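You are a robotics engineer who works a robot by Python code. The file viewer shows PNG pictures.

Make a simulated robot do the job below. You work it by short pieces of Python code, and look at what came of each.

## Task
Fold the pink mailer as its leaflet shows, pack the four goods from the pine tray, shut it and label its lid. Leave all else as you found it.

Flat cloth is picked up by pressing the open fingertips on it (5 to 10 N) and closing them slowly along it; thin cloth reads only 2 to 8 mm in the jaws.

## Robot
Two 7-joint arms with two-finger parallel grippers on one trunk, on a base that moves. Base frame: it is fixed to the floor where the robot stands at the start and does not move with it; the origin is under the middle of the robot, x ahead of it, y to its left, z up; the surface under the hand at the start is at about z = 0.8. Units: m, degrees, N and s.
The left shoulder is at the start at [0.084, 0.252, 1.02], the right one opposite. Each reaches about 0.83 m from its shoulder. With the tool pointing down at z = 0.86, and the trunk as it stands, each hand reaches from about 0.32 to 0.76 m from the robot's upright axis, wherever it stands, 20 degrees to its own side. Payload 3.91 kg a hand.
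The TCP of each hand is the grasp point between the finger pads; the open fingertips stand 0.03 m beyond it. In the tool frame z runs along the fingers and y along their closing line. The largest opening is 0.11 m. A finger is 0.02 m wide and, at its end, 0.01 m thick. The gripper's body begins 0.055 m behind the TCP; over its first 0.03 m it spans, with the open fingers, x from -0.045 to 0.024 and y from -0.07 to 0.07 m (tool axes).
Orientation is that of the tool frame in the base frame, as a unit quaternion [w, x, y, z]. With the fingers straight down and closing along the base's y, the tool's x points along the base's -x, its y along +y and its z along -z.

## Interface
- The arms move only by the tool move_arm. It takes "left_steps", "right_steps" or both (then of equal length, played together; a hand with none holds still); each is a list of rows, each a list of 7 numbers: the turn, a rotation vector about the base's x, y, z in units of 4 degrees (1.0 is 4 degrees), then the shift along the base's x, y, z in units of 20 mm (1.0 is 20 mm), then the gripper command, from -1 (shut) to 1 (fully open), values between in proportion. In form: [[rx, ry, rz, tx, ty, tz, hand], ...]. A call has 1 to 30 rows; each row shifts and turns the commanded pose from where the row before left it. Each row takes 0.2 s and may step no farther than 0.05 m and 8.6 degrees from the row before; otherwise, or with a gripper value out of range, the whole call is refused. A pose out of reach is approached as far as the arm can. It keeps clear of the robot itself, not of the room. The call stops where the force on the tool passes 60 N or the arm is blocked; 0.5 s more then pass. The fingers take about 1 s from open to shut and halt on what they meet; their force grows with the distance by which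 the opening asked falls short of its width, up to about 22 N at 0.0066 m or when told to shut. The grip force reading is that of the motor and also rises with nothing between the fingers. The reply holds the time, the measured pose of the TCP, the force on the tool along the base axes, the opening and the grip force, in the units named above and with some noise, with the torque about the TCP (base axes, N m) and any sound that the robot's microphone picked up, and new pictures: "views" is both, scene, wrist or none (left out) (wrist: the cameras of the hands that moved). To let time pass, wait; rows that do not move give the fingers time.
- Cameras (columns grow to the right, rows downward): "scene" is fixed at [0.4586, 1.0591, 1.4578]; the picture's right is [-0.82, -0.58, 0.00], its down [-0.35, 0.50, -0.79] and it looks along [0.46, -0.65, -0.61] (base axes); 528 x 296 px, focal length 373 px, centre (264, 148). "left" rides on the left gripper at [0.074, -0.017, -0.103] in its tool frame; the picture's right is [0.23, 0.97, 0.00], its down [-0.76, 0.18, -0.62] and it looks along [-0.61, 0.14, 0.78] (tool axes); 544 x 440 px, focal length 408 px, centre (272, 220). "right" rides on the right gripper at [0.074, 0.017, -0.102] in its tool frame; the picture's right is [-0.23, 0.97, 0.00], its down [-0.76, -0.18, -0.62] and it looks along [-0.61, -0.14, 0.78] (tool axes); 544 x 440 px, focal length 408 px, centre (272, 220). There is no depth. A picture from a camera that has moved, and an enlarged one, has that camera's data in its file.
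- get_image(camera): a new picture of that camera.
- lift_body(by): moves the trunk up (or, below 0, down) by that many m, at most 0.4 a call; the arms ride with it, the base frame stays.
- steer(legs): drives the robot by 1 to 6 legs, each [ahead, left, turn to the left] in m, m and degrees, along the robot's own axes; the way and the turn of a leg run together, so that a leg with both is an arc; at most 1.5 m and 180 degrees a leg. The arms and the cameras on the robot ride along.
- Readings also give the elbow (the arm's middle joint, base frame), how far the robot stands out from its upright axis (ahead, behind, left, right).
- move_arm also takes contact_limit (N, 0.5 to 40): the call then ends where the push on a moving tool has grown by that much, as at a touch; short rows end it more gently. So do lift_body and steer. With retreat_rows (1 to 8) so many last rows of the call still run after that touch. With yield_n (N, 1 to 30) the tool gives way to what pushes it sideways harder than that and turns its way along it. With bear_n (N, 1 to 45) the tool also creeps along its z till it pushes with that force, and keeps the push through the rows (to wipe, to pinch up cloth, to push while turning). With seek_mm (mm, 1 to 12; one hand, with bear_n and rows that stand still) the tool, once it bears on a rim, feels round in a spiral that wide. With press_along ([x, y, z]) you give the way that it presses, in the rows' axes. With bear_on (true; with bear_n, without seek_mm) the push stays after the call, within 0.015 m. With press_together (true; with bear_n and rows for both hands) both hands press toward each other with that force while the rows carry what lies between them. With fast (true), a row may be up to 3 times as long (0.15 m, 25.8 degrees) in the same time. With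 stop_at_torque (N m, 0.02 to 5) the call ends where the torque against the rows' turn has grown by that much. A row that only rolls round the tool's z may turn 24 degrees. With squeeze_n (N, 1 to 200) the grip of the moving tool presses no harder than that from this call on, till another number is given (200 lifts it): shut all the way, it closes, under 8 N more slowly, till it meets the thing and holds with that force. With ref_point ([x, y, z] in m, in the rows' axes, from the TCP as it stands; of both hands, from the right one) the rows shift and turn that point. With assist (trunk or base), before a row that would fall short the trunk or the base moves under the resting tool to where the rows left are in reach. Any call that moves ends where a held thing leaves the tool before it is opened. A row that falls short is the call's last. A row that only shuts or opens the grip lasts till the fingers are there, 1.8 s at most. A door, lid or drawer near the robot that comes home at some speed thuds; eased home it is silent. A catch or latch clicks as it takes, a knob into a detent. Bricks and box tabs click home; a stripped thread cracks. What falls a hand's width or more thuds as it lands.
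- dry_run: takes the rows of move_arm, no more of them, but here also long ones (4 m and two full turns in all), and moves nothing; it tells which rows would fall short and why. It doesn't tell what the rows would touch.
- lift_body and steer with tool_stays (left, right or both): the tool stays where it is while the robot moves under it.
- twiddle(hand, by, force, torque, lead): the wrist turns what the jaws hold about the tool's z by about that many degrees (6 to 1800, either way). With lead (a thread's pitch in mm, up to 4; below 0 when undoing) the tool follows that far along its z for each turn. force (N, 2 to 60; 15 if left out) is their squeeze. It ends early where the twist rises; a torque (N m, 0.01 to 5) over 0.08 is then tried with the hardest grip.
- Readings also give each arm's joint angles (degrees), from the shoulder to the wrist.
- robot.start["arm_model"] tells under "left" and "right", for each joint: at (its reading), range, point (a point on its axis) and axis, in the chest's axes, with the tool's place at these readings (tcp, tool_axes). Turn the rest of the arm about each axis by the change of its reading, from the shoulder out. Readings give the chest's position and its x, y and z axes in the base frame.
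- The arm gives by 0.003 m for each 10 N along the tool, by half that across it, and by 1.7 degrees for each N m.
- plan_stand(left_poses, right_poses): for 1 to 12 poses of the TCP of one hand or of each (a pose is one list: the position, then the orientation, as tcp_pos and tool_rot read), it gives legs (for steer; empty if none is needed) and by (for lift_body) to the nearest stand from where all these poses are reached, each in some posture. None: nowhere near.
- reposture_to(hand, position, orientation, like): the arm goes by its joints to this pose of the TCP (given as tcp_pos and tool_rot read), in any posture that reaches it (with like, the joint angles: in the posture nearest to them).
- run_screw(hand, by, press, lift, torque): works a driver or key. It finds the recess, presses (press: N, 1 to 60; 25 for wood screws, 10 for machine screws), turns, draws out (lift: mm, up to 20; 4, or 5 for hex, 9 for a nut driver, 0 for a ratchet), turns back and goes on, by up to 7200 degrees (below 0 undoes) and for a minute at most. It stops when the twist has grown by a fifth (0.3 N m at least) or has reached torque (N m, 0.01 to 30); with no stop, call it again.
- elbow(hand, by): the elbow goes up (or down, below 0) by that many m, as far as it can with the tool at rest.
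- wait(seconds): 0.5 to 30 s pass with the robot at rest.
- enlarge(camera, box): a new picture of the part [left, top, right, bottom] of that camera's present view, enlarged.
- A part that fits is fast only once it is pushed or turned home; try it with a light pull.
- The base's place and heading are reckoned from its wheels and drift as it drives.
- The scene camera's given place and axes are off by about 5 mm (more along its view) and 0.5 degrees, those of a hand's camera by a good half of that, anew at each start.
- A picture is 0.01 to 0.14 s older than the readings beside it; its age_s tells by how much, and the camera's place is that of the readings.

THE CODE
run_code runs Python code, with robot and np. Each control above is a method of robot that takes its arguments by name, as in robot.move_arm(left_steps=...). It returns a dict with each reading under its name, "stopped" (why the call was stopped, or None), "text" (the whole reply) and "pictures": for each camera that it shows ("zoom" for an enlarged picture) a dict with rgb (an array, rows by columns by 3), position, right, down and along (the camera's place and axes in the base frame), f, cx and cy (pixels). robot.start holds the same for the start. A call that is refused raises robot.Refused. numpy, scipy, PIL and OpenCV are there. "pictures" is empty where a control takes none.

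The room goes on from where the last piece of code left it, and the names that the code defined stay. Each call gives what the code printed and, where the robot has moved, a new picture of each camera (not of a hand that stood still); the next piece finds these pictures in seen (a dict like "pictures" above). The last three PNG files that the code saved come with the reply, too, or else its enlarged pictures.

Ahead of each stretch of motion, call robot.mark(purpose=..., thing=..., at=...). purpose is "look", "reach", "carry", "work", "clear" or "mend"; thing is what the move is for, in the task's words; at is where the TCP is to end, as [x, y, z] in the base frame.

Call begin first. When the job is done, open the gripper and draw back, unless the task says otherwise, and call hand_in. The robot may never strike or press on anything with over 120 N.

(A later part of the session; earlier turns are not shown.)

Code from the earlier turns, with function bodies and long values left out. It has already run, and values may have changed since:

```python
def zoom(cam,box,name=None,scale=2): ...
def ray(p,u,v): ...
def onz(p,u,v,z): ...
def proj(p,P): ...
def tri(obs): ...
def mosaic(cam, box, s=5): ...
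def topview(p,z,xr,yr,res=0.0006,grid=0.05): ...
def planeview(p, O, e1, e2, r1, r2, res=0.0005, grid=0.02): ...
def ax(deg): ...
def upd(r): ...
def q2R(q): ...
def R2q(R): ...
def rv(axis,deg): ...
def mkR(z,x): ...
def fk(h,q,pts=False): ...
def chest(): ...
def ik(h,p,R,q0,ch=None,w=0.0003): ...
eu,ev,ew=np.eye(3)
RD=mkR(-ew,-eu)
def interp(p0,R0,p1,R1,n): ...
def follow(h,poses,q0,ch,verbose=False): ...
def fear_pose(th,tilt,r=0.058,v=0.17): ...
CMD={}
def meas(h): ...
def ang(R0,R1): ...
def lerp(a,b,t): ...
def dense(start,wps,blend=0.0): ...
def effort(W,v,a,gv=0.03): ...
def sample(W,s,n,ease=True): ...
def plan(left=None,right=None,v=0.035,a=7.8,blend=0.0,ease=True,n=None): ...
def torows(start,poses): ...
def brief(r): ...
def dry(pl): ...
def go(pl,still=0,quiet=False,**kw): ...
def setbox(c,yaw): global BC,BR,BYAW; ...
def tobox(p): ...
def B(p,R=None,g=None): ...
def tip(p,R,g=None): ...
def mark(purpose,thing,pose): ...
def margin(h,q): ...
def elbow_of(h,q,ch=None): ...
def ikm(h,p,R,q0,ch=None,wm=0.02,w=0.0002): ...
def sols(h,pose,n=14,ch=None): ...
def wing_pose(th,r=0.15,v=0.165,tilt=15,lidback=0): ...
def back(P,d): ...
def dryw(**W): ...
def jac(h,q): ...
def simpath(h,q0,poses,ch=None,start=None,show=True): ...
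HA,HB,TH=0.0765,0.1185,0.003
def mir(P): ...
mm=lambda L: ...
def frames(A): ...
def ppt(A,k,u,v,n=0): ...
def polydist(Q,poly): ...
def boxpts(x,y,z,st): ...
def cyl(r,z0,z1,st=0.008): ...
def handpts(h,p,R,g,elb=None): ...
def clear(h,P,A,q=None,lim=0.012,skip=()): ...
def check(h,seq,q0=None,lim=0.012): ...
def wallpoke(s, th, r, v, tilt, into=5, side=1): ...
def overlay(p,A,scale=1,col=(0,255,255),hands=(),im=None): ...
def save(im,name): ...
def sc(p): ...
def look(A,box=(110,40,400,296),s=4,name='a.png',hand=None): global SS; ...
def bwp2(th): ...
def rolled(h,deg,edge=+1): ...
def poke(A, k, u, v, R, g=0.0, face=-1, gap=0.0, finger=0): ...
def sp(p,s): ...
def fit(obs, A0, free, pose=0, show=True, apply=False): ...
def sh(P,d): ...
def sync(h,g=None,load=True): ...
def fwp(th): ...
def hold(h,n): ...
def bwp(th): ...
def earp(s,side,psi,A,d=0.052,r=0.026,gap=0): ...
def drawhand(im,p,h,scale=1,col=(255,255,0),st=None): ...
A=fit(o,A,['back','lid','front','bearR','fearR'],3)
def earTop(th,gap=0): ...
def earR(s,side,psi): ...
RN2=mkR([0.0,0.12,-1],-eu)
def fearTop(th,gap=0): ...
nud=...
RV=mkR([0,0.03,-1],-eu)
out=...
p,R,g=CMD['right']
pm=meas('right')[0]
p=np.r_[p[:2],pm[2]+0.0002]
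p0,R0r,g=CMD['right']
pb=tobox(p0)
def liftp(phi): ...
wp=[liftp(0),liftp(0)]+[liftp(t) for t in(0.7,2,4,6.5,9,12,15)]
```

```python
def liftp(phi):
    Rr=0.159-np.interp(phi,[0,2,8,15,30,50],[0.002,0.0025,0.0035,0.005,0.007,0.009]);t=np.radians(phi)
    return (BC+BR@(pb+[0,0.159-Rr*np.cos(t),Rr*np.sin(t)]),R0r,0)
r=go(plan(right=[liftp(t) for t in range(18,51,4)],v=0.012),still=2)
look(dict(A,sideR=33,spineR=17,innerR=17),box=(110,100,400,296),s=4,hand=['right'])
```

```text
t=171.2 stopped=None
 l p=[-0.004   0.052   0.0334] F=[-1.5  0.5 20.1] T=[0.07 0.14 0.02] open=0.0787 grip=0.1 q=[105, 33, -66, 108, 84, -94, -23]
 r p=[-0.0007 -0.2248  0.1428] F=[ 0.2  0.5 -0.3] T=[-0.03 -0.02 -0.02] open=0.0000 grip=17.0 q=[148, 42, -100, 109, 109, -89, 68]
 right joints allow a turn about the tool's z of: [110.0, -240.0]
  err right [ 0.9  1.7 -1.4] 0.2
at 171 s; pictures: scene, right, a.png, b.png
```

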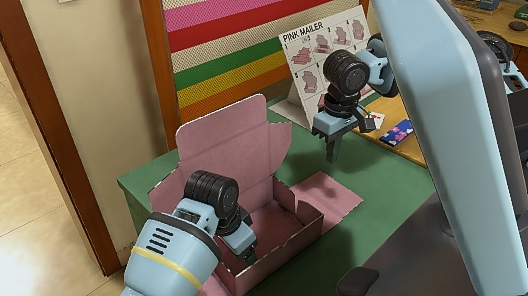

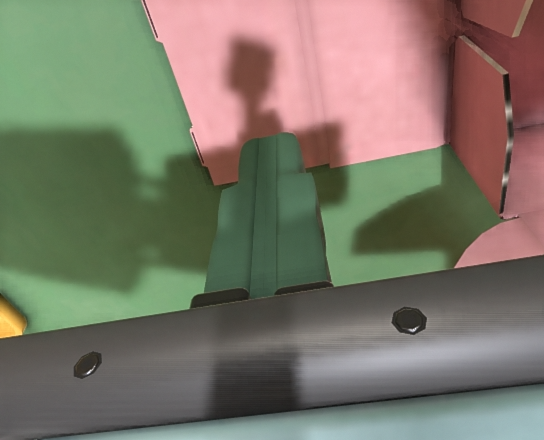

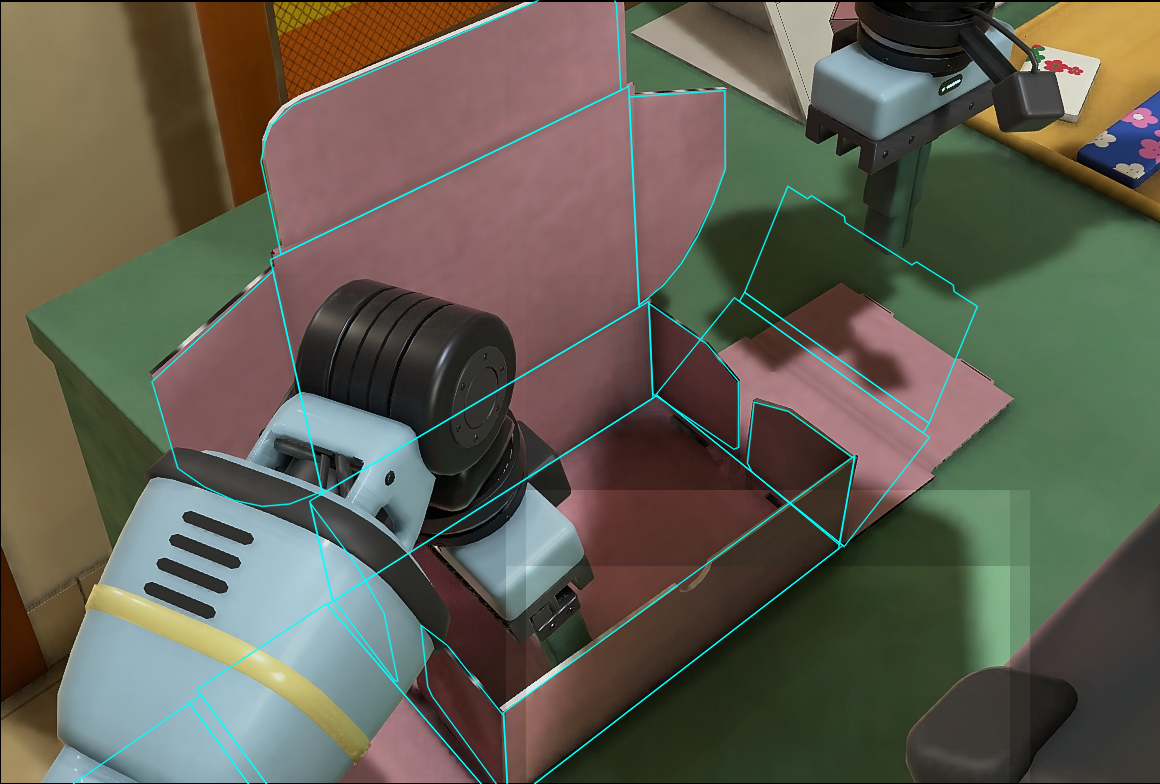

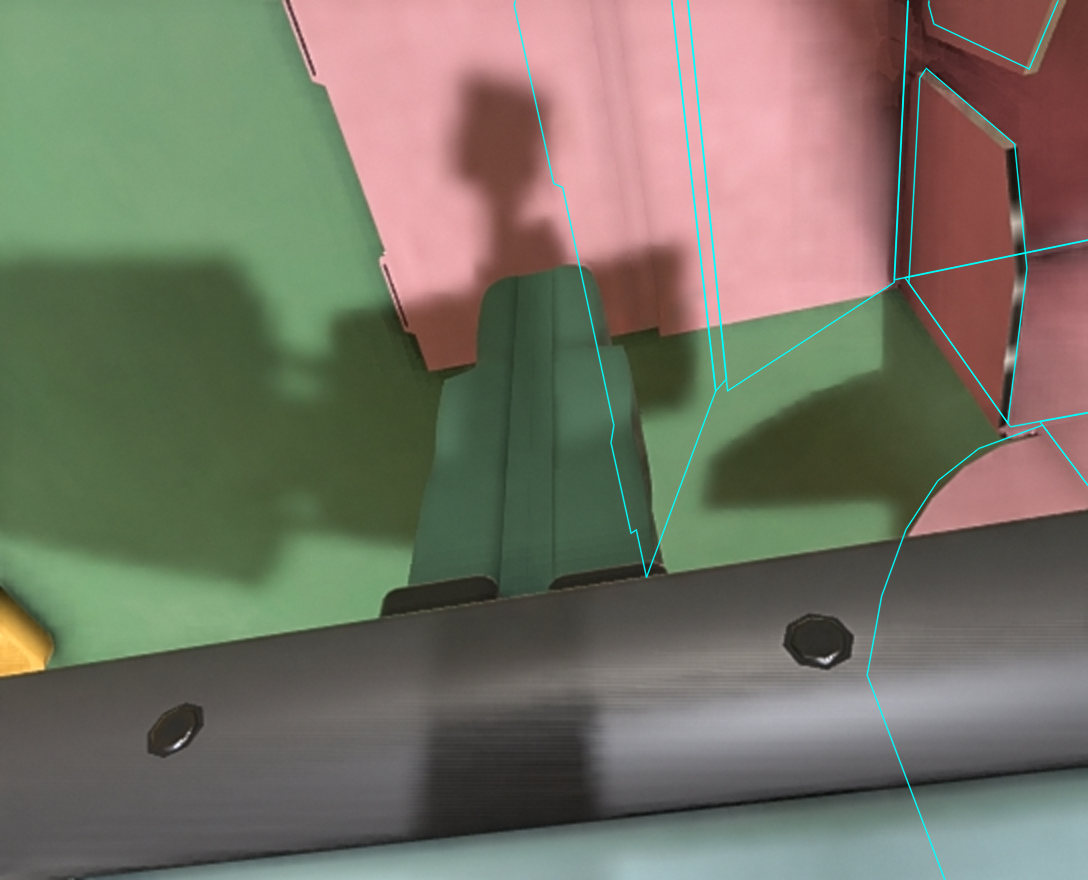

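```python
r2=sp(WR,2)
fit([(SS,'innerR',-71,-277,1014,398),(SS,'innerR',71,-277,841,283),(SS,'sideR',-77.5,-195.5,934,477),(r2,'innerR',71,-277,428,371),(r2,'sideR',77.5,-195.5,662,336),(r2,'innerR',-25,-277,327,87)],dict(A,sideR=0),['sideR','spineR'],0)
def rollpose(side,A,phi,beta,lam,g=None,s0=0.005,u=0.0,gap_out=0.003):
    n='L' if side>0 else 'R'
    AA=dict(A);AA['side'+n]=phi;AA['spine'+n]=beta/2;AA['inner'+n]=beta/2
    R=rv(eu,-side*lam)@RD;th=phi+beta;inn=-side*R[:,1]
    if th<90-lam: P=ppt(AA,'inner'+n,u,side*0.277,-TH/2);off=0.01;s=s0
    elif th<180-lam: P=ppt(AA,'inner'+n,u,side*(0.277-s0),-TH/2);off=0.01;s=0
    else: P=ppt(AA,'inner'+n,u,side*(0.277-s0-0.01),-TH/2);off=0;s=0
    pad=P-off*inn+s*R[:,2]
    if g is None: g=max(((HB+TH/2+gap_out)-side*pad[1])/np.cos(np.radians(lam)),0)
    return tip(pad-inn*g/2,R,g),AA
RSCH=[(0,4,0,0),(0,12,7,0),(0,20,16,0),(8,25,28,0),(20,28,40,0),(32,30,45,0),(45,32,45,0),(58,33,44,0.008),(70,35,41,0.022),(80,36,36,0.038),(89,38,30,0.055),(89,50,21,0.072),(89,62,13,0.08),(89.5,75,7,0.078),(90,88,3,0.076),(90,100,0,None),(90,115,0,None),(90,130,0,None),(90,145,0,None),(90,160,0,None),(90,172,0,None)]
def rsch(side,lo,hi,S=None,**k): return [rollpose(side,A,*x,**k) for x in (S or RSCH)[lo:hi]]
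app=[tip([0,-0.28,0.06],RD,0),tip([0,-0.296,0.02],RD,0),tip([0,-0.295,0.0005],RD,0)]
check('right',[(P,A) for P in app]+rsch(-1,0,99))
dryw(right=app+[x[0] for x in rsch(-1,0,99)])
print([round(x[0][2],4) for x in rsch(-1,0,99)])
```

```text
{'back': 86.0, 'front': 88.5, 'fearR': 90.0, 'fearL': 94.0, 'sideL': -1.9, 'lid': 0.0, 'bearL': 85.6, 'bearR': 88.0, 'wingL': 2.7, 'wingR': 2.9, 'sideR': 0.8, 'spineR': 2.0} pose(u,v,yaw,w) [] res [-1. -1. -2. -2.  1. -3.  8. -1.  6. -3.  5.  0.]
[-0.   -0.28  0.09] [145, 50, -104, 113, 103, -87, 64]  
[ 0.    -0.296  0.05 ] [141, 53, -107, 115, 98, -83, 63]  
[-0.    -0.295  0.03 ] [139, 52, -108, 115, 96, -81, 63]  f+/innerR 7, f+/TABLE 1, f-/TABLE 1
[ 0.    -0.287  0.03 ] [139, 51, -108, 115, 96, -81, 64]  f+/innerR -0, f+/TABLE 1, f-/innerR 9, f-/TABLE 1
[-0.    -0.289  0.04 ] [139, 55, -105, 115, 99, -77, 60]  f+/innerR -0, f+/TABLE 10, f-/innerR 9, f-/TABLE 9
[-0.    -0.289  0.048] [137, 60, -103, 115, 104, -72, 55]  f+/innerR -0, f-/innerR 9
[-0.    -0.285  0.071] [135, 64, -99, 114, 113, -67, 48]  f+/innerR -0, f-/innerR 10
[-0.    -0.271  0.099] [133, 67, -95, 113, 123, -62, 42]  f+/innerR 0, f-/innerR 10
[ 0.    -0.251  0.122] [133, 66, -93, 113, 127, -59, 42]  f+/innerR 0, f-/innerR 10
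[ 0.    -0.222  0.144] [136, 62, -93, 113, 126, -59, 47]  f+/innerR -0, f-/innerR 8
[-0.    -0.192  0.155] [138, 57, -93, 113, 125, -58, 53]  f+/innerR -0
[ 0.    -0.164  0.157] [140, 52, -94, 113, 122, -57, 58]  f+/innerR -0
[ 0.    -0.143  0.155] [142, 46, -96, 111, 119, -59, 63]  f+/innerR -0
[-0.    -0.124  0.149] [144, 41, -98, 109, 117, -62, 68]  f+/innerR -0
[ 0.    -0.119  0.143] [147, 35, -100, 107, 115, -68, 71]  f+/innerR -0
[ 0.    -0.112  0.137] [149, 29, -103, 104, 114, -73, 74]  f+/innerR -0
[ 0.    -0.1    0.128] [150, 24, -104, 101, 114, -76, 75]  f+/innerR -0
[ 0.    -0.094  0.115] [150, 21, -106, 100, 113, -77, 77]  f+/innerR 0, f-/sideR 11, f-/spineR 11
[ 0.    -0.089  0.104] [149, 18, -107, 98, 112, -78, 77]  f+/innerR -0, f-/bearR 8, f-/fearR 11, f-/sideR 3, f-/spineR 3, f-/innerR 8
[-0.    -0.091  0.088] [148, 18, -108, 99, 111, -77, 78]  f+/innerR -0, f-/bearR 4, f-/fearR 6, f-/sideR 3, f-/spineR 3, f-/innerR 9
[ 0.    -0.094  0.074] [147, 19, -109, 100, 109, -75, 78]  f+/innerR -0, f-/bearR 4, f-/fearR 6, f-/sideR 3, f-/spineR 3, f-/innerR 9
[-0.    -0.1    0.062] [146, 19, -110, 101, 108, -74, 78]  f+/innerR -0, f-/bearR 4, f-/fearR 6, f-/sideR 3, f-/spineR 3, f-/innerR 9
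[-0.    -0.107  0.054] [146, 20, -111, 102, 107, -73, 78]  f+/innerR -0, f-/bearR 4, f-/fearR 6, f-/sideR 3, f-/spineR 3, f-/innerR 10
[ 0.    -0.113  0.05 ] [145, 21, -112, 103, 107, -73, 78]  f+/fearR 11, f+/spineR 8, f+/innerR -0, f-/bearR 4, f-/fearR 6, f-/sideR 3, f-/spineR 3, f-/innerR 10
every row is in reach
[0, 0, 0, 0, 0, 0, 0, 0.008, 0.022, 0.038, 0.055, 0.072, 0.08, 0.078, 0.076, np.float64(0.0688), np.float64(0.065), np.float64(0.0573), np.float64(0.0463), np.float64(0.0328), np.float64(0.0208)]
at 171 s; pictures: scene
```

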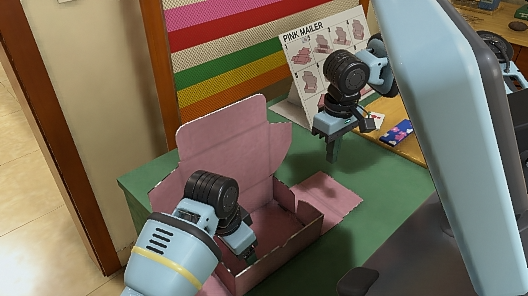

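```python
sync('right')
mark('mend','right side wall of the pink mailer',app[-1])
r=go(plan(right=[tip([0,-0.285,0.06],RD,0),tip([0,-0.296,0.02],RD,0),tip([0,-0.295,0.002],RD,0)],blend=0.02,v=0.025),still=2)
sync('right');print(tobox(CMD['right'][0]))
mark('work','right side wall of the pink mailer',rsch(-1,0,99)[-1][0])
P0=rsch(-1,0,1)[0][0]
go({'right':[tip([0,-0.292,0.0],RD,0),tip([0,-0.289,-0.0003],RD,0),tip([0,-0.2865,-0.0003],RD,0)]},still=1)
r=go(plan(right=[x[0] for x in rsch(-1,1,5)],v=0.008,a=4),still=2)
look(rsch(-1,4,5)[0][1],box=(110,100,400,296),s=4,hand=['right'])
```

```text
t=173.1 stopped=None
 l p=[-0.004   0.052   0.0334] F=[-1.5  1.4 19.4] T=[0.08 0.13 0.05] open=0.0787 grip=0.0 q=[105, 33, -66, 108, 83, -94, -23]
 r p=[-0.0005 -0.2946  0.0342] F=[-0.   0.5 -0.4] T=[-0.01  0.01  0.  ] open=0.0000 grip=17.1 q=[140, 52, -108, 115, 96, -81, 63]
 right joints allow a turn about the tool's z of: [110.0, -230.0]
  err right [-0.4  0.5  2.2] 0.4
[-0.0005 -0.2946  0.0342]
t=174.0 stopped=None
 l p=[-0.004   0.052   0.0334] F=[-1.6  1.9 18.9] T=[ 0.08  0.13 -0.01] open=0.0787 grip=0.1 q=[105, 33, -66, 108, 83, -94, -23]
 r p=[ 0.0012 -0.288   0.0301] F=[-1.6 -0.7  0.3] T=[-0.02  0.03  0.01] open=0.0000 grip=17.4 q=[139, 51, -108, 114, 96, -80, 64]
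 right joints allow a turn about the tool's z of: [110.0, -230.0]
  err right [ 0.8 -1.8  0.4] 0.2
t=177.1 stopped=None
 l p=[-0.004   0.052   0.0334] F=[-1.6  2.2 19.2] T=[0.07 0.11 0.04] open=0.0787 grip=0.0 q=[104, 33, -66, 108, 83, -94, -23]
 r p=[-0.0011 -0.2728  0.0965] F=[-0.9 -0.5 -0.8] T=[-0.02  0.06  0.03] open=0.0000 grip=17.1 q=[131, 67, -94, 113, 122, -62, 42]
 right joints allow a turn about the tool's z of: [150.0, -220.0]
  err right [-1.4 -1.2 -2.4] 0.5
at 177 s; pictures: scene, right, a.png, b.png
```

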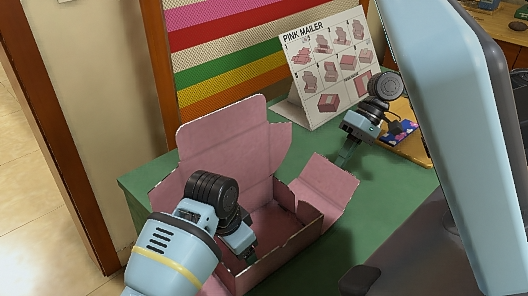

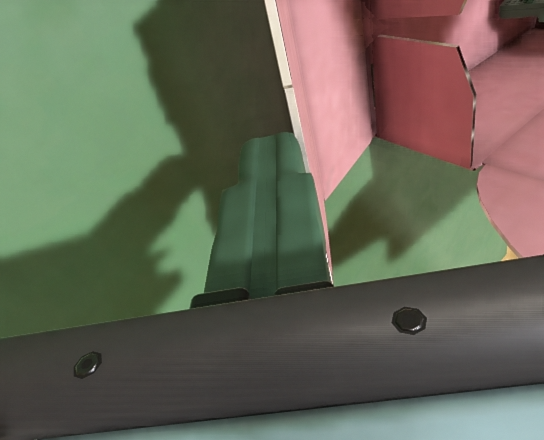

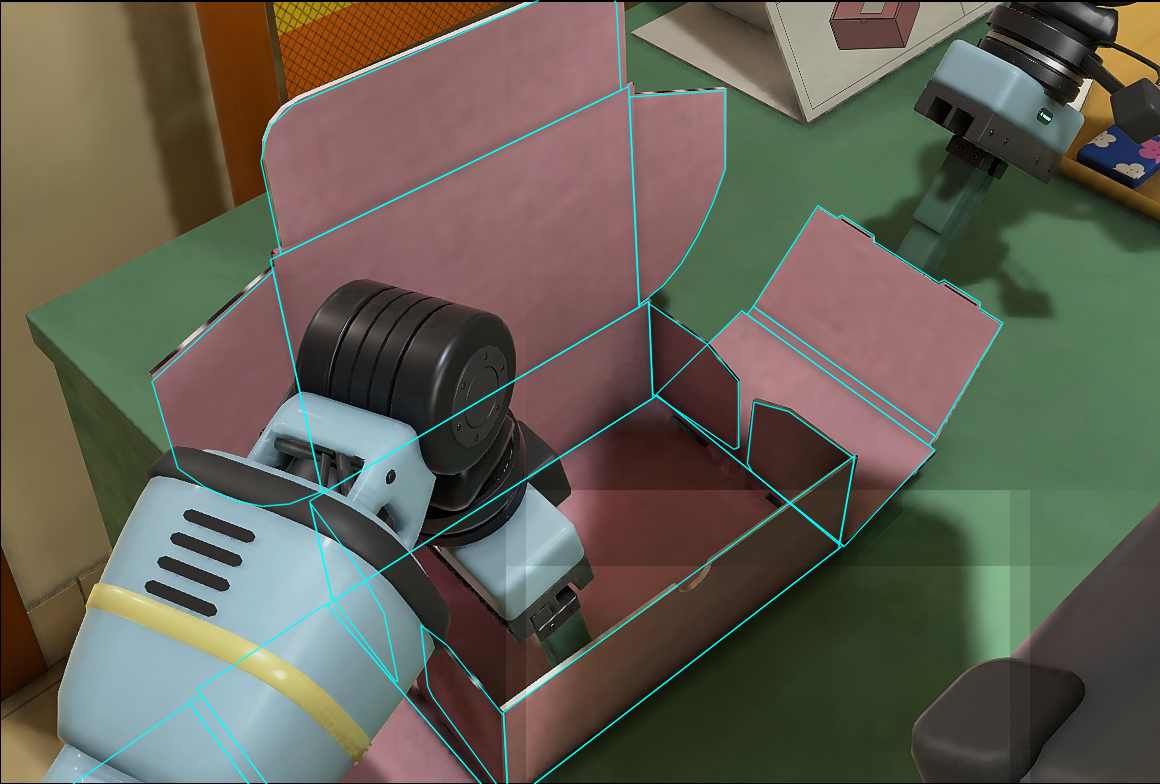

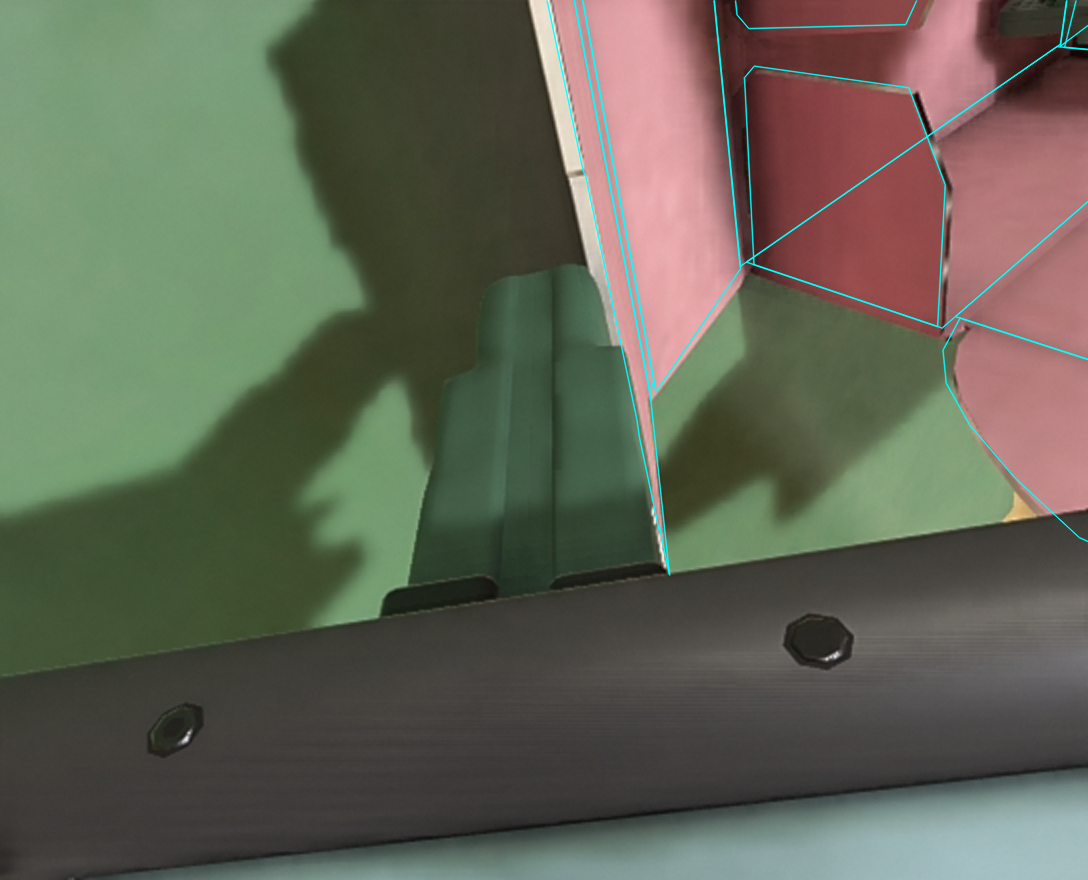

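```python
wp=[rollpose(-1,A,21,27,39,0,s0=0.009)[0],rollpose(-1,A,24,27,40,0,s0=0.013)[0]]+[x[0] for x in rsch(-1,5,9,s0=0.013)]
r=go(plan(right=wp,v=0.013,a=4),still=2)
look(rsch(-1,8,9)[0][1],box=(110,100,400,296),s=4,hand=['right'])
```

```text
t=179.8 stopped=None
 l p=[-0.0039  0.052   0.0334] F=[-1.7  2.5 20.3] T=[0.1  0.13 0.06] open=0.0787 grip=0.0 q=[105, 33, -66, 108, 84, -94, -23]
 r p=[-0.0004 -0.1678  0.1481] F=[ 1.7 -0.3  1.3] T=[ 0.   -0.02 -0.04] open=0.0226 grip=0.1 q=[140, 52, -96, 113, 122, -57, 57]
 right joints allow a turn about the tool's z of: [140.0, -240.0]
  err right [-0.8 -1.6 -1.4] 0.4
at 180 s; pictures: scene, right, a.png, b.png
```

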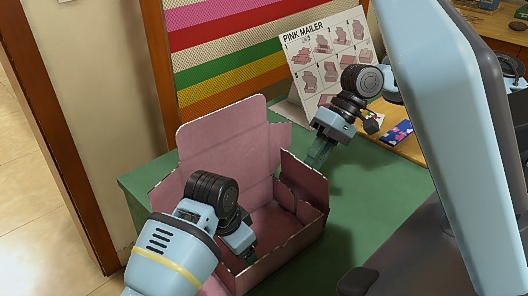

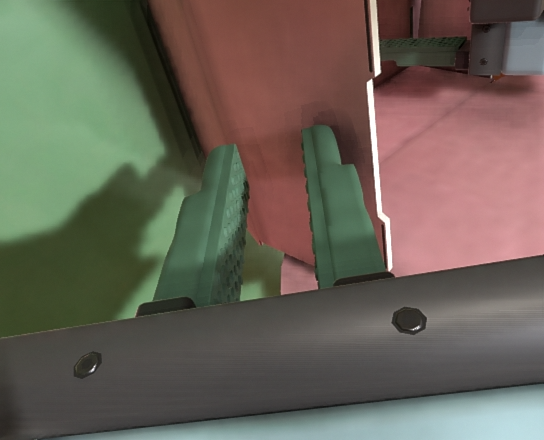

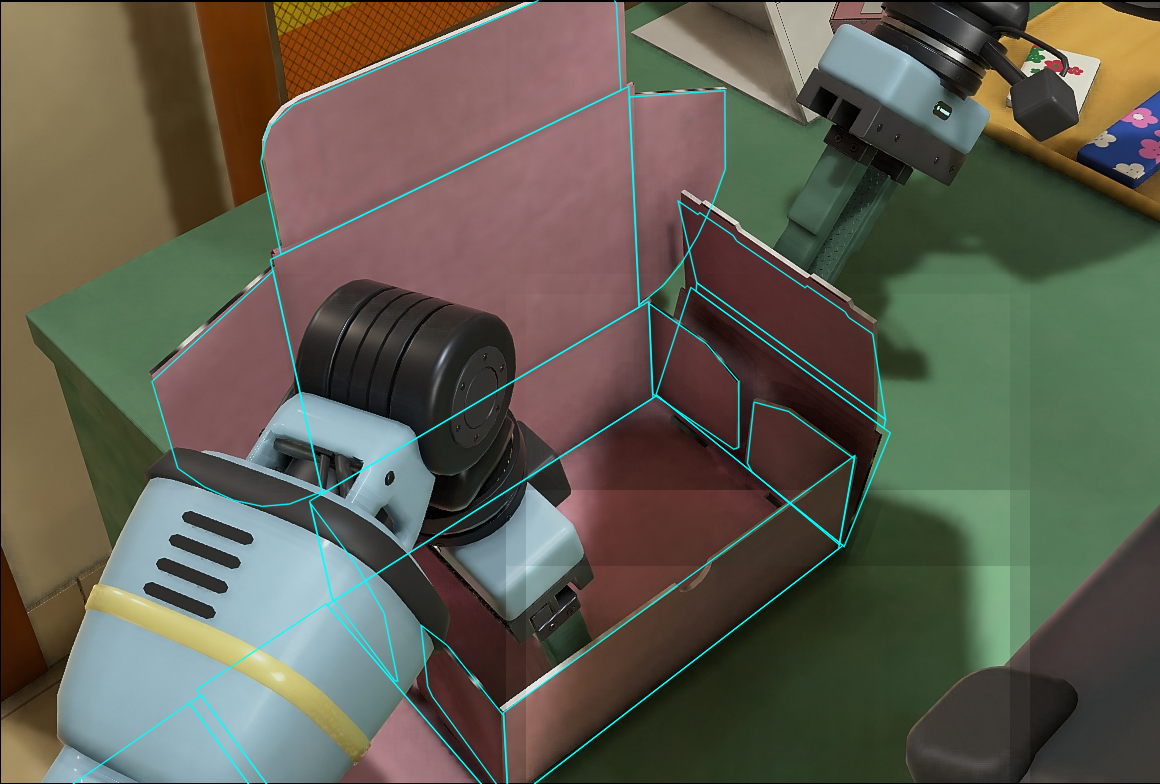

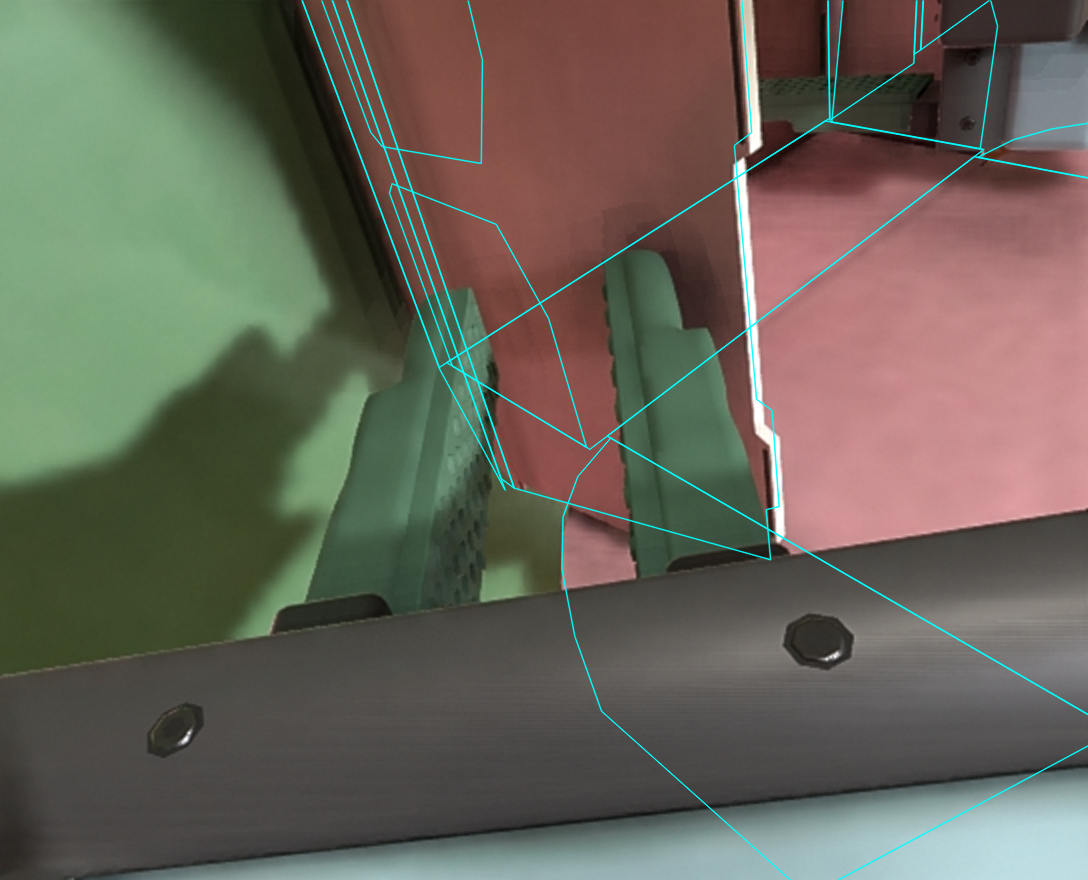

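```python
RSCH[11:15]=[(89,50,21,0.068),(89,62,13,0.073),(89.5,75,7,0.071),(90,88,3,0.068)]
r=go(plan(right=[x[0] for x in rsch(-1,9,13,s0=0.013)],v=0.009,a=4),still=2)
if np.linalg.norm(r['right_force'])<8:
    r=go(plan(right=[x[0] for x in rsch(-1,13,16,s0=0.013)],v=0.009,a=4),still=2)
look(rsch(-1,15,16)[0][1],box=(110,100,400,296),s=4,hand=['right'])
```

```text
t=182.3 stopped=None
 l p=[-0.0039  0.052   0.0334] F=[-1.6  1.2 19.9] T=[0.06 0.16 0.  ] open=0.0787 grip=0.1 q=[105, 33, -66, 108, 84, -94, -23]
 r p=[ 0.0005 -0.1161  0.1334] F=[-0.1 -0.   1.2] T=[ 0.12 -0.05 -0.01] open=0.0729 grip=0.3 q=[149, 30, -103, 105, 114, -72, 74]
 right joints allow a turn about the tool's z of: [110.0, -250.0]
  err right [ 0.2 -1.1 -0.9] 0.4
t=184.0 stopped=None
 l p=[-0.0039  0.052   0.0334] F=[-1.5  1.2 20.3] T=[0.11 0.15 0.03] open=0.0787 grip=0.0 q=[105, 33, -66, 108, 83, -94, -23]
 r p=[-0.0006 -0.0938  0.1042] F=[ 1.3 -0.2  2.6] T=[ 0.04 -0.   -0.02] open=0.0608 grip=0.3 q=[150, 18, -108, 99, 112, -78, 78]
 right joints allow a turn about the tool's z of: [110.0, -250.0]
  err right [-0.8 -1.1 -0.9] 0.4
at 184 s; pictures: scene, right, a.png, b.png
```

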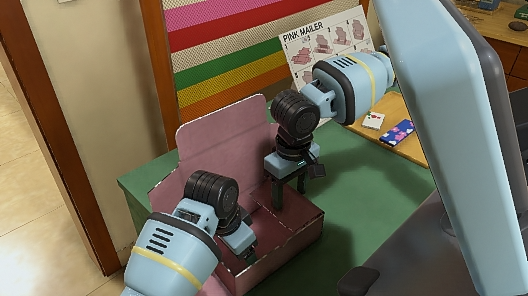

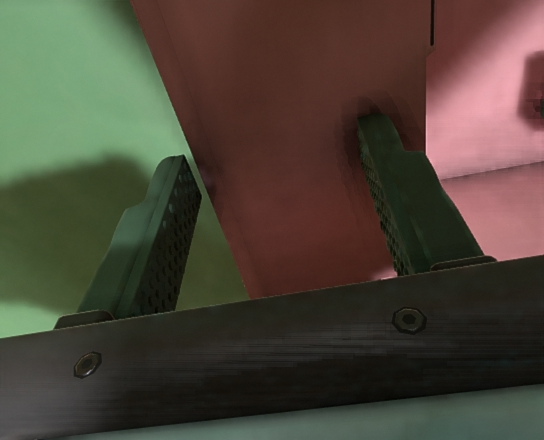

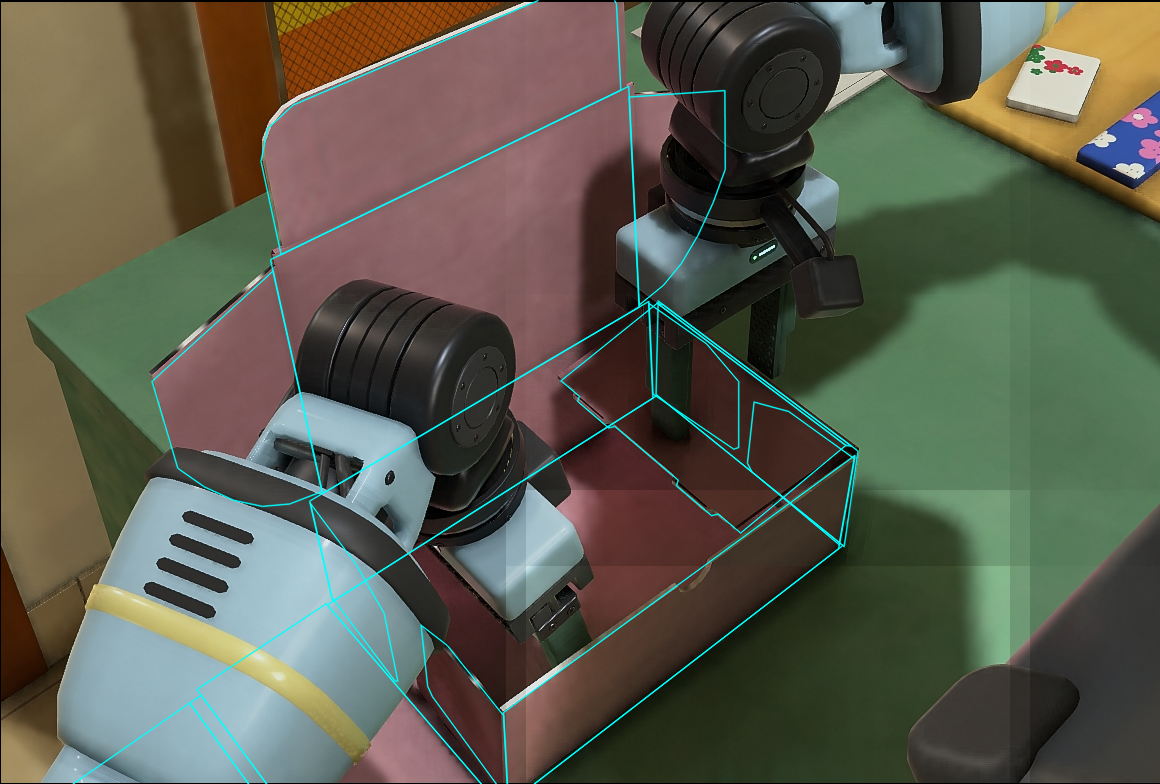

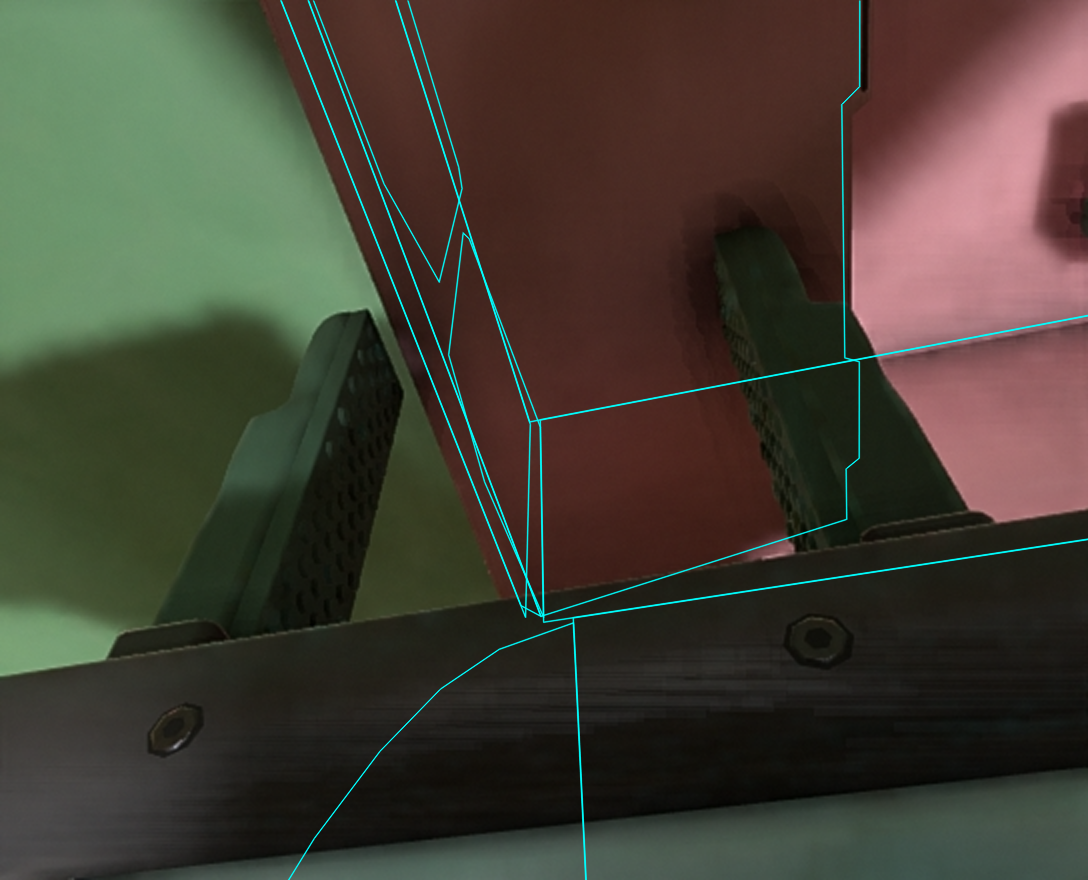

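```python
wp=[rollpose(-1,A,90,b,0,None,s0=0.013,gap_out=0.002)[0] for b in range(108,161,6)]
r=go(plan(right=wp,v=0.007,a=4),still=2)
look(rollpose(-1,A,90,156,0)[1],box=(110,100,400,296),s=4,hand=['right'])
```

```text
t=186.8 stopped=None
 l p=[-0.0039  0.052   0.0334] F=[-2.1  0.6 19.8] T=[0.08 0.15 0.03] open=0.0787 grip=0.0 q=[105, 33, -66, 108, 83, -94, -23]
 r p=[-0.0007 -0.1065  0.0613] F=[1.2 2.6 0.6] T=[ 0.05 -0.01 -0.04] open=0.0328 grip=0.8 q=[146, 20, -110, 102, 108, -74, 78]
 right joints allow a turn about the tool's z of: [110.0, -250.0]
  err right [-0.8 -0.5 -1.7] 0.3
at 187 s; pictures: scene, right, a.png, b.png
```

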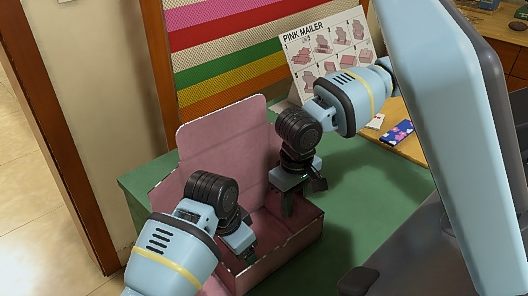

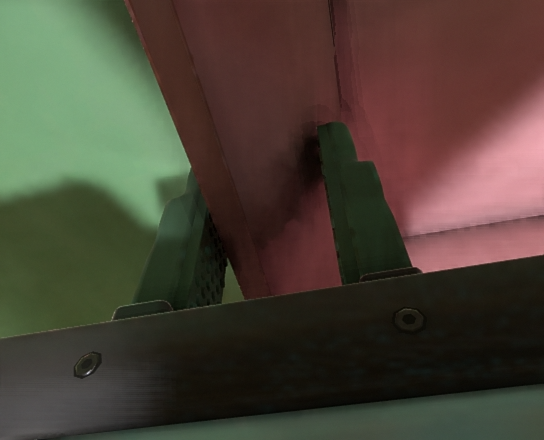

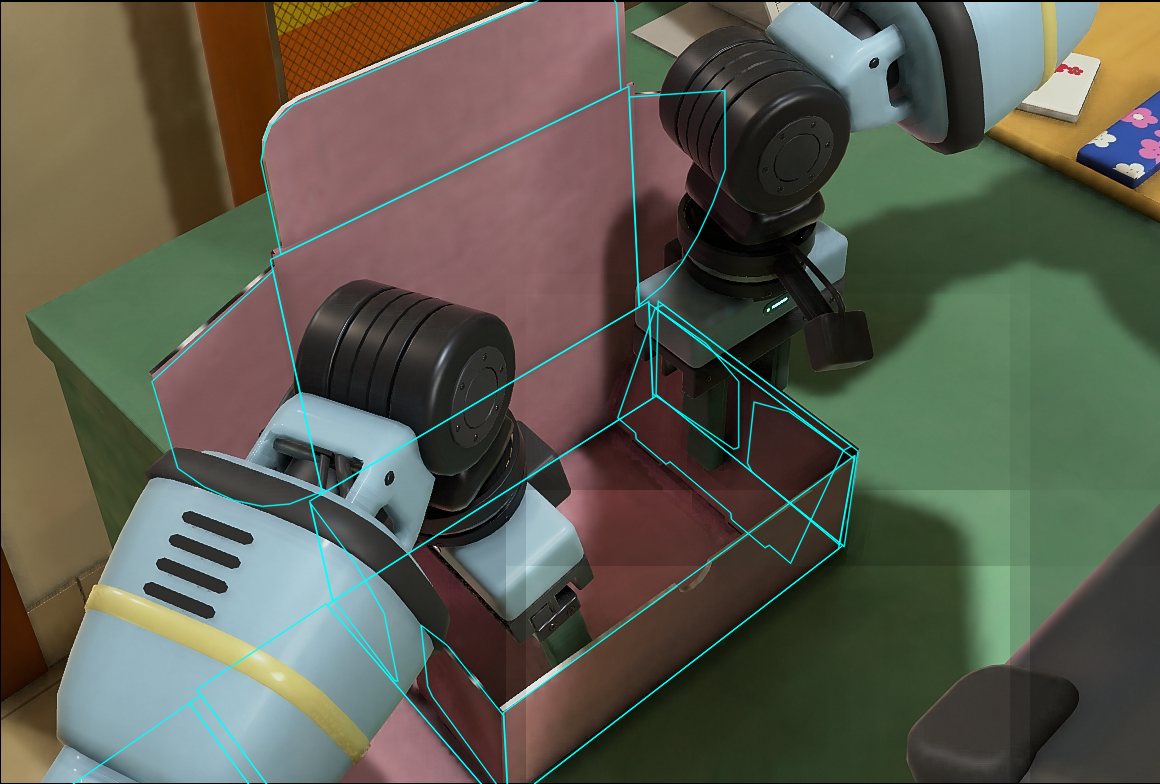

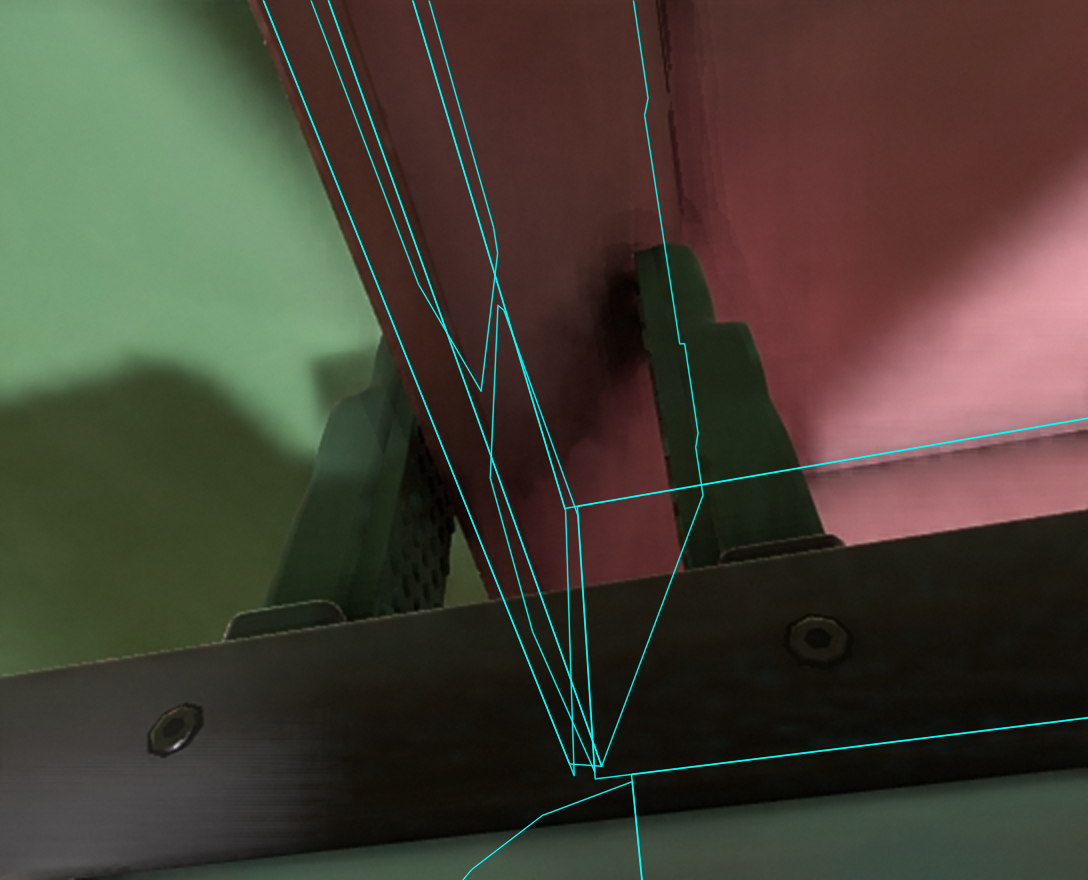

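```python
wp=[tip([0,-0.109,0.0305],RD,0.027),tip([0,-0.1115,0.029],RD,0.021),tip([0,-0.1135,0.028],RD,0.016),tip([0,-0.115,0.0275],RD,0.011),tip([0,-0.1155,0.027],RD,0.006),tip([0,-0.1155,0.027],RD,0.0)]
r=go({'right':wp},still=4)
look(rollpose(-1,A,90,180,0)[1],box=(110,100,400,296),s=4,hand=['right'])
```

```text
t=188.9 stopped=None
 l p=[-0.0039  0.0521  0.0334] F=[ 1.9 -1.9 18.6] T=[ 0.01  0.18 -0.02] open=0.0787 grip=0.1 q=[105, 33, -66, 108, 83, -94, -23]
 r p=[-0.0015 -0.1121  0.0615] F=[-1.  13.3 10.2] T=[ 0.61  0.08 -0.04] open=0.0197 grip=17.7 q=[146, 22, -111, 103, 108, -72, 78]
 right joints allow a turn about the tool's z of: [110.0, -250.0]
  err right [-0.6  3.7  4.5] 1.6
at 189 s; pictures: scene, right, a.png, b.png
```

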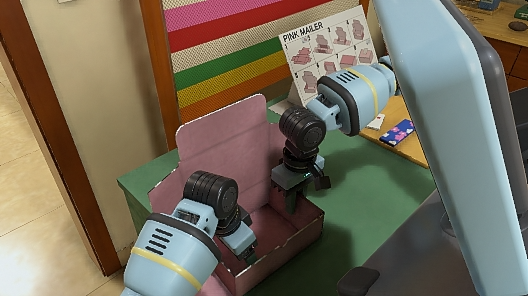

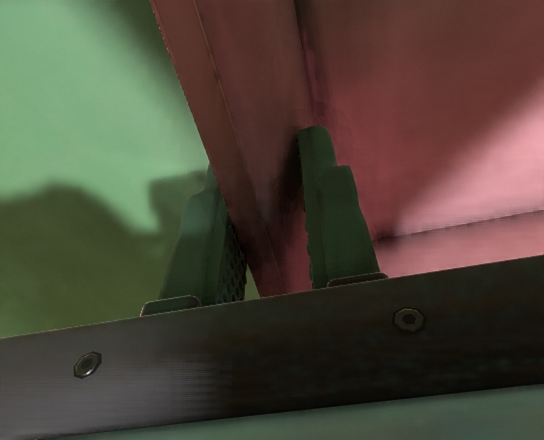

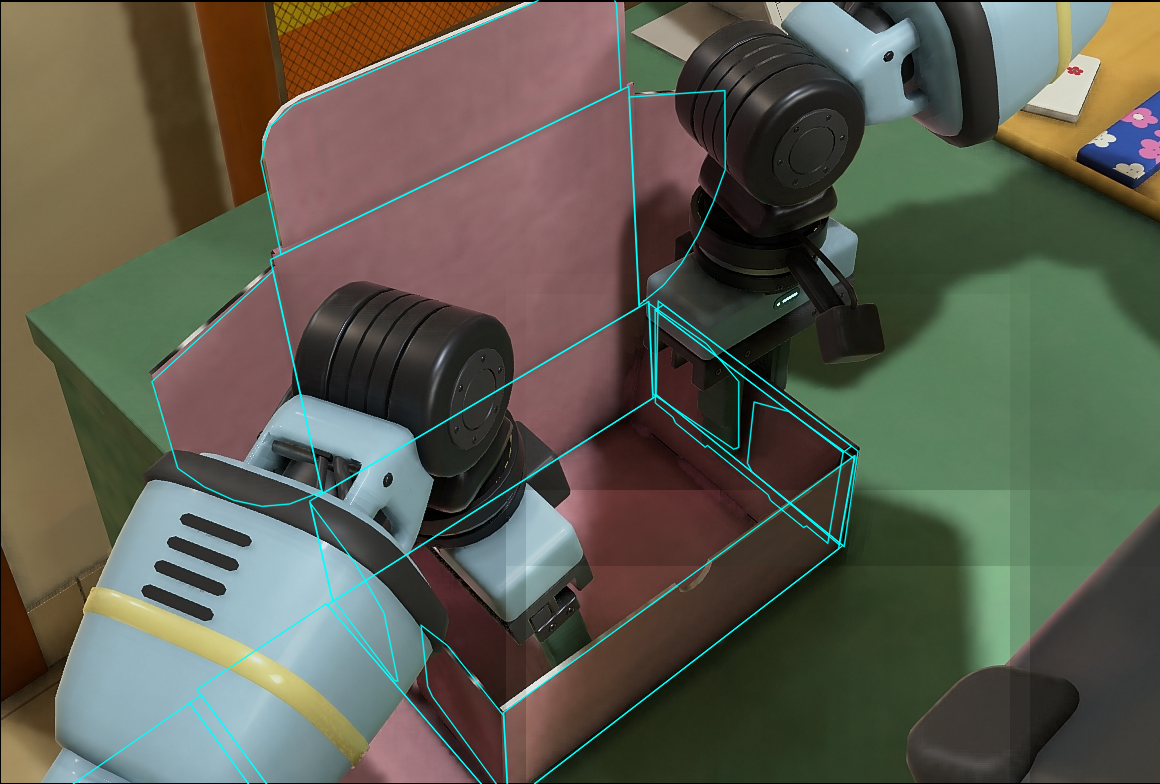

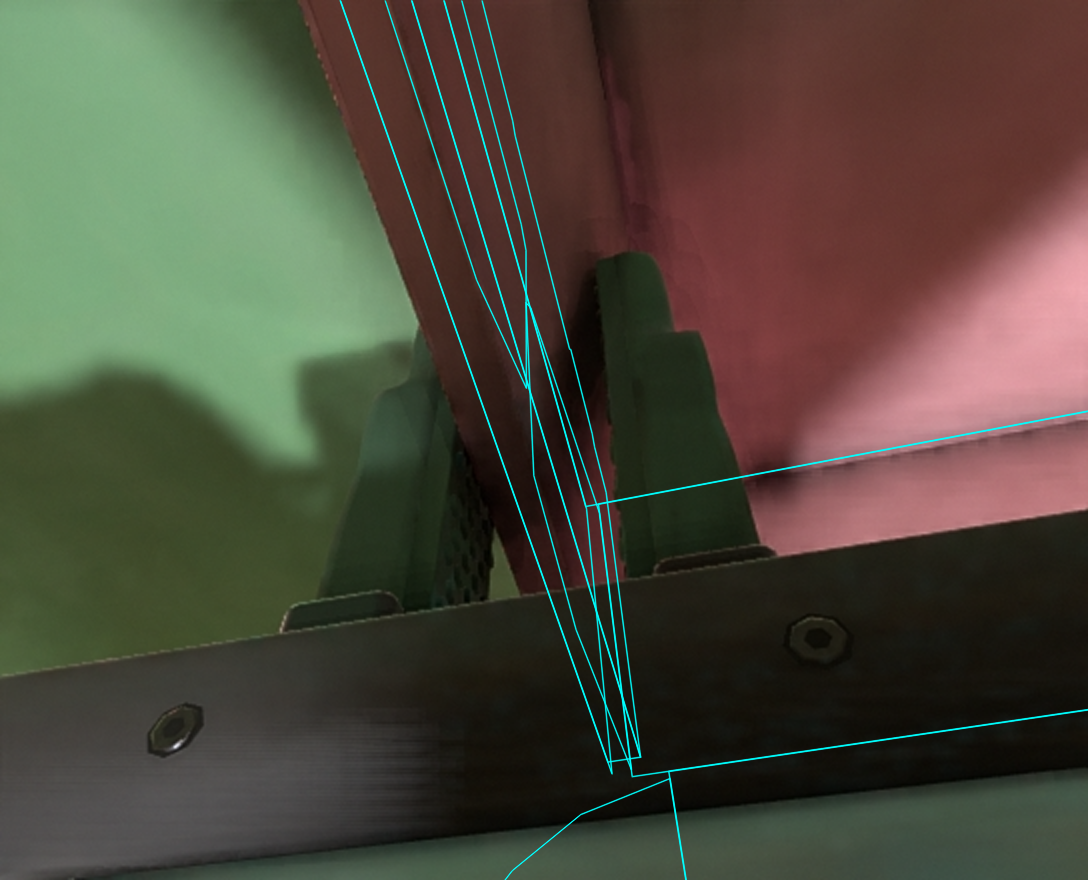

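```python
p,R,g=CMD['right']
for dz in (0.003,0.006,0.008):
    r=go({'right':[(p+[0,0,dz],R,0)]},still=2)
    if r['right_opening']<0.012: break
```

```text
t=189.6 stopped=None
 l p=[-0.0039  0.052   0.0334] F=[ 2.7 -2.6 18.7] T=[-0.02  0.17  0.03] open=0.0787 grip=0.1 q=[105, 33, -66, 108, 83, -94, -23]
 r p=[-0.0014 -0.1123  0.0615] F=[-3.6 11.4  5.3] T=[ 0.65 -0.02 -0.07] open=0.0197 grip=17.7 q=[146, 22, -111, 103, 108, -73, 78]
 right joints allow a turn about the tool's z of: [110.0, -250.0]
  err right [-0.6  3.5  1.5] 1.6
t=190.9 stopped=None
 l p=[-0.0036  0.0529  0.0344] F=[ 1.1 -2.9 18.8] T=[-0.05  0.21  0.11] open=0.0788 grip=0.1 q=[105, 33, -66, 108, 83, -94, -23]
 r p=[-0.0009 -0.1137  0.0621] F=[-1.3  7.2  1.4] T=[0.63 0.2  0.03] open=0.0163 grip=20.5 q=[146, 22, -111, 103, 108, -73, 78]
 right joints allow a turn about the tool's z of: [110.0, -250.0]
  err right [-0.4  2.  -0.9] 1.3
t=192.1 stopped=None
 l p=[-0.0036  0.0528  0.0344] F=[ 1.2 -1.7 19.2] T=[-0.04  0.12  0.08] open=0.0788 grip=0.0 q=[105, 33, -66, 108, 83, -94, -23]
 r p=[ 0.0001 -0.1159  0.064 ] F=[-2.4  1.  -1.5] T=[ 0.34  0.03 -0.22] open=0.0090 grip=21.9 q=[146, 22, -111, 103, 108, -74, 78]
 right joints allow a turn about the tool's z of: [110.0, -250.0]
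  err right [-0.  -0.4 -1. ] 0.6
at 192 s; pictures: scene, right
```

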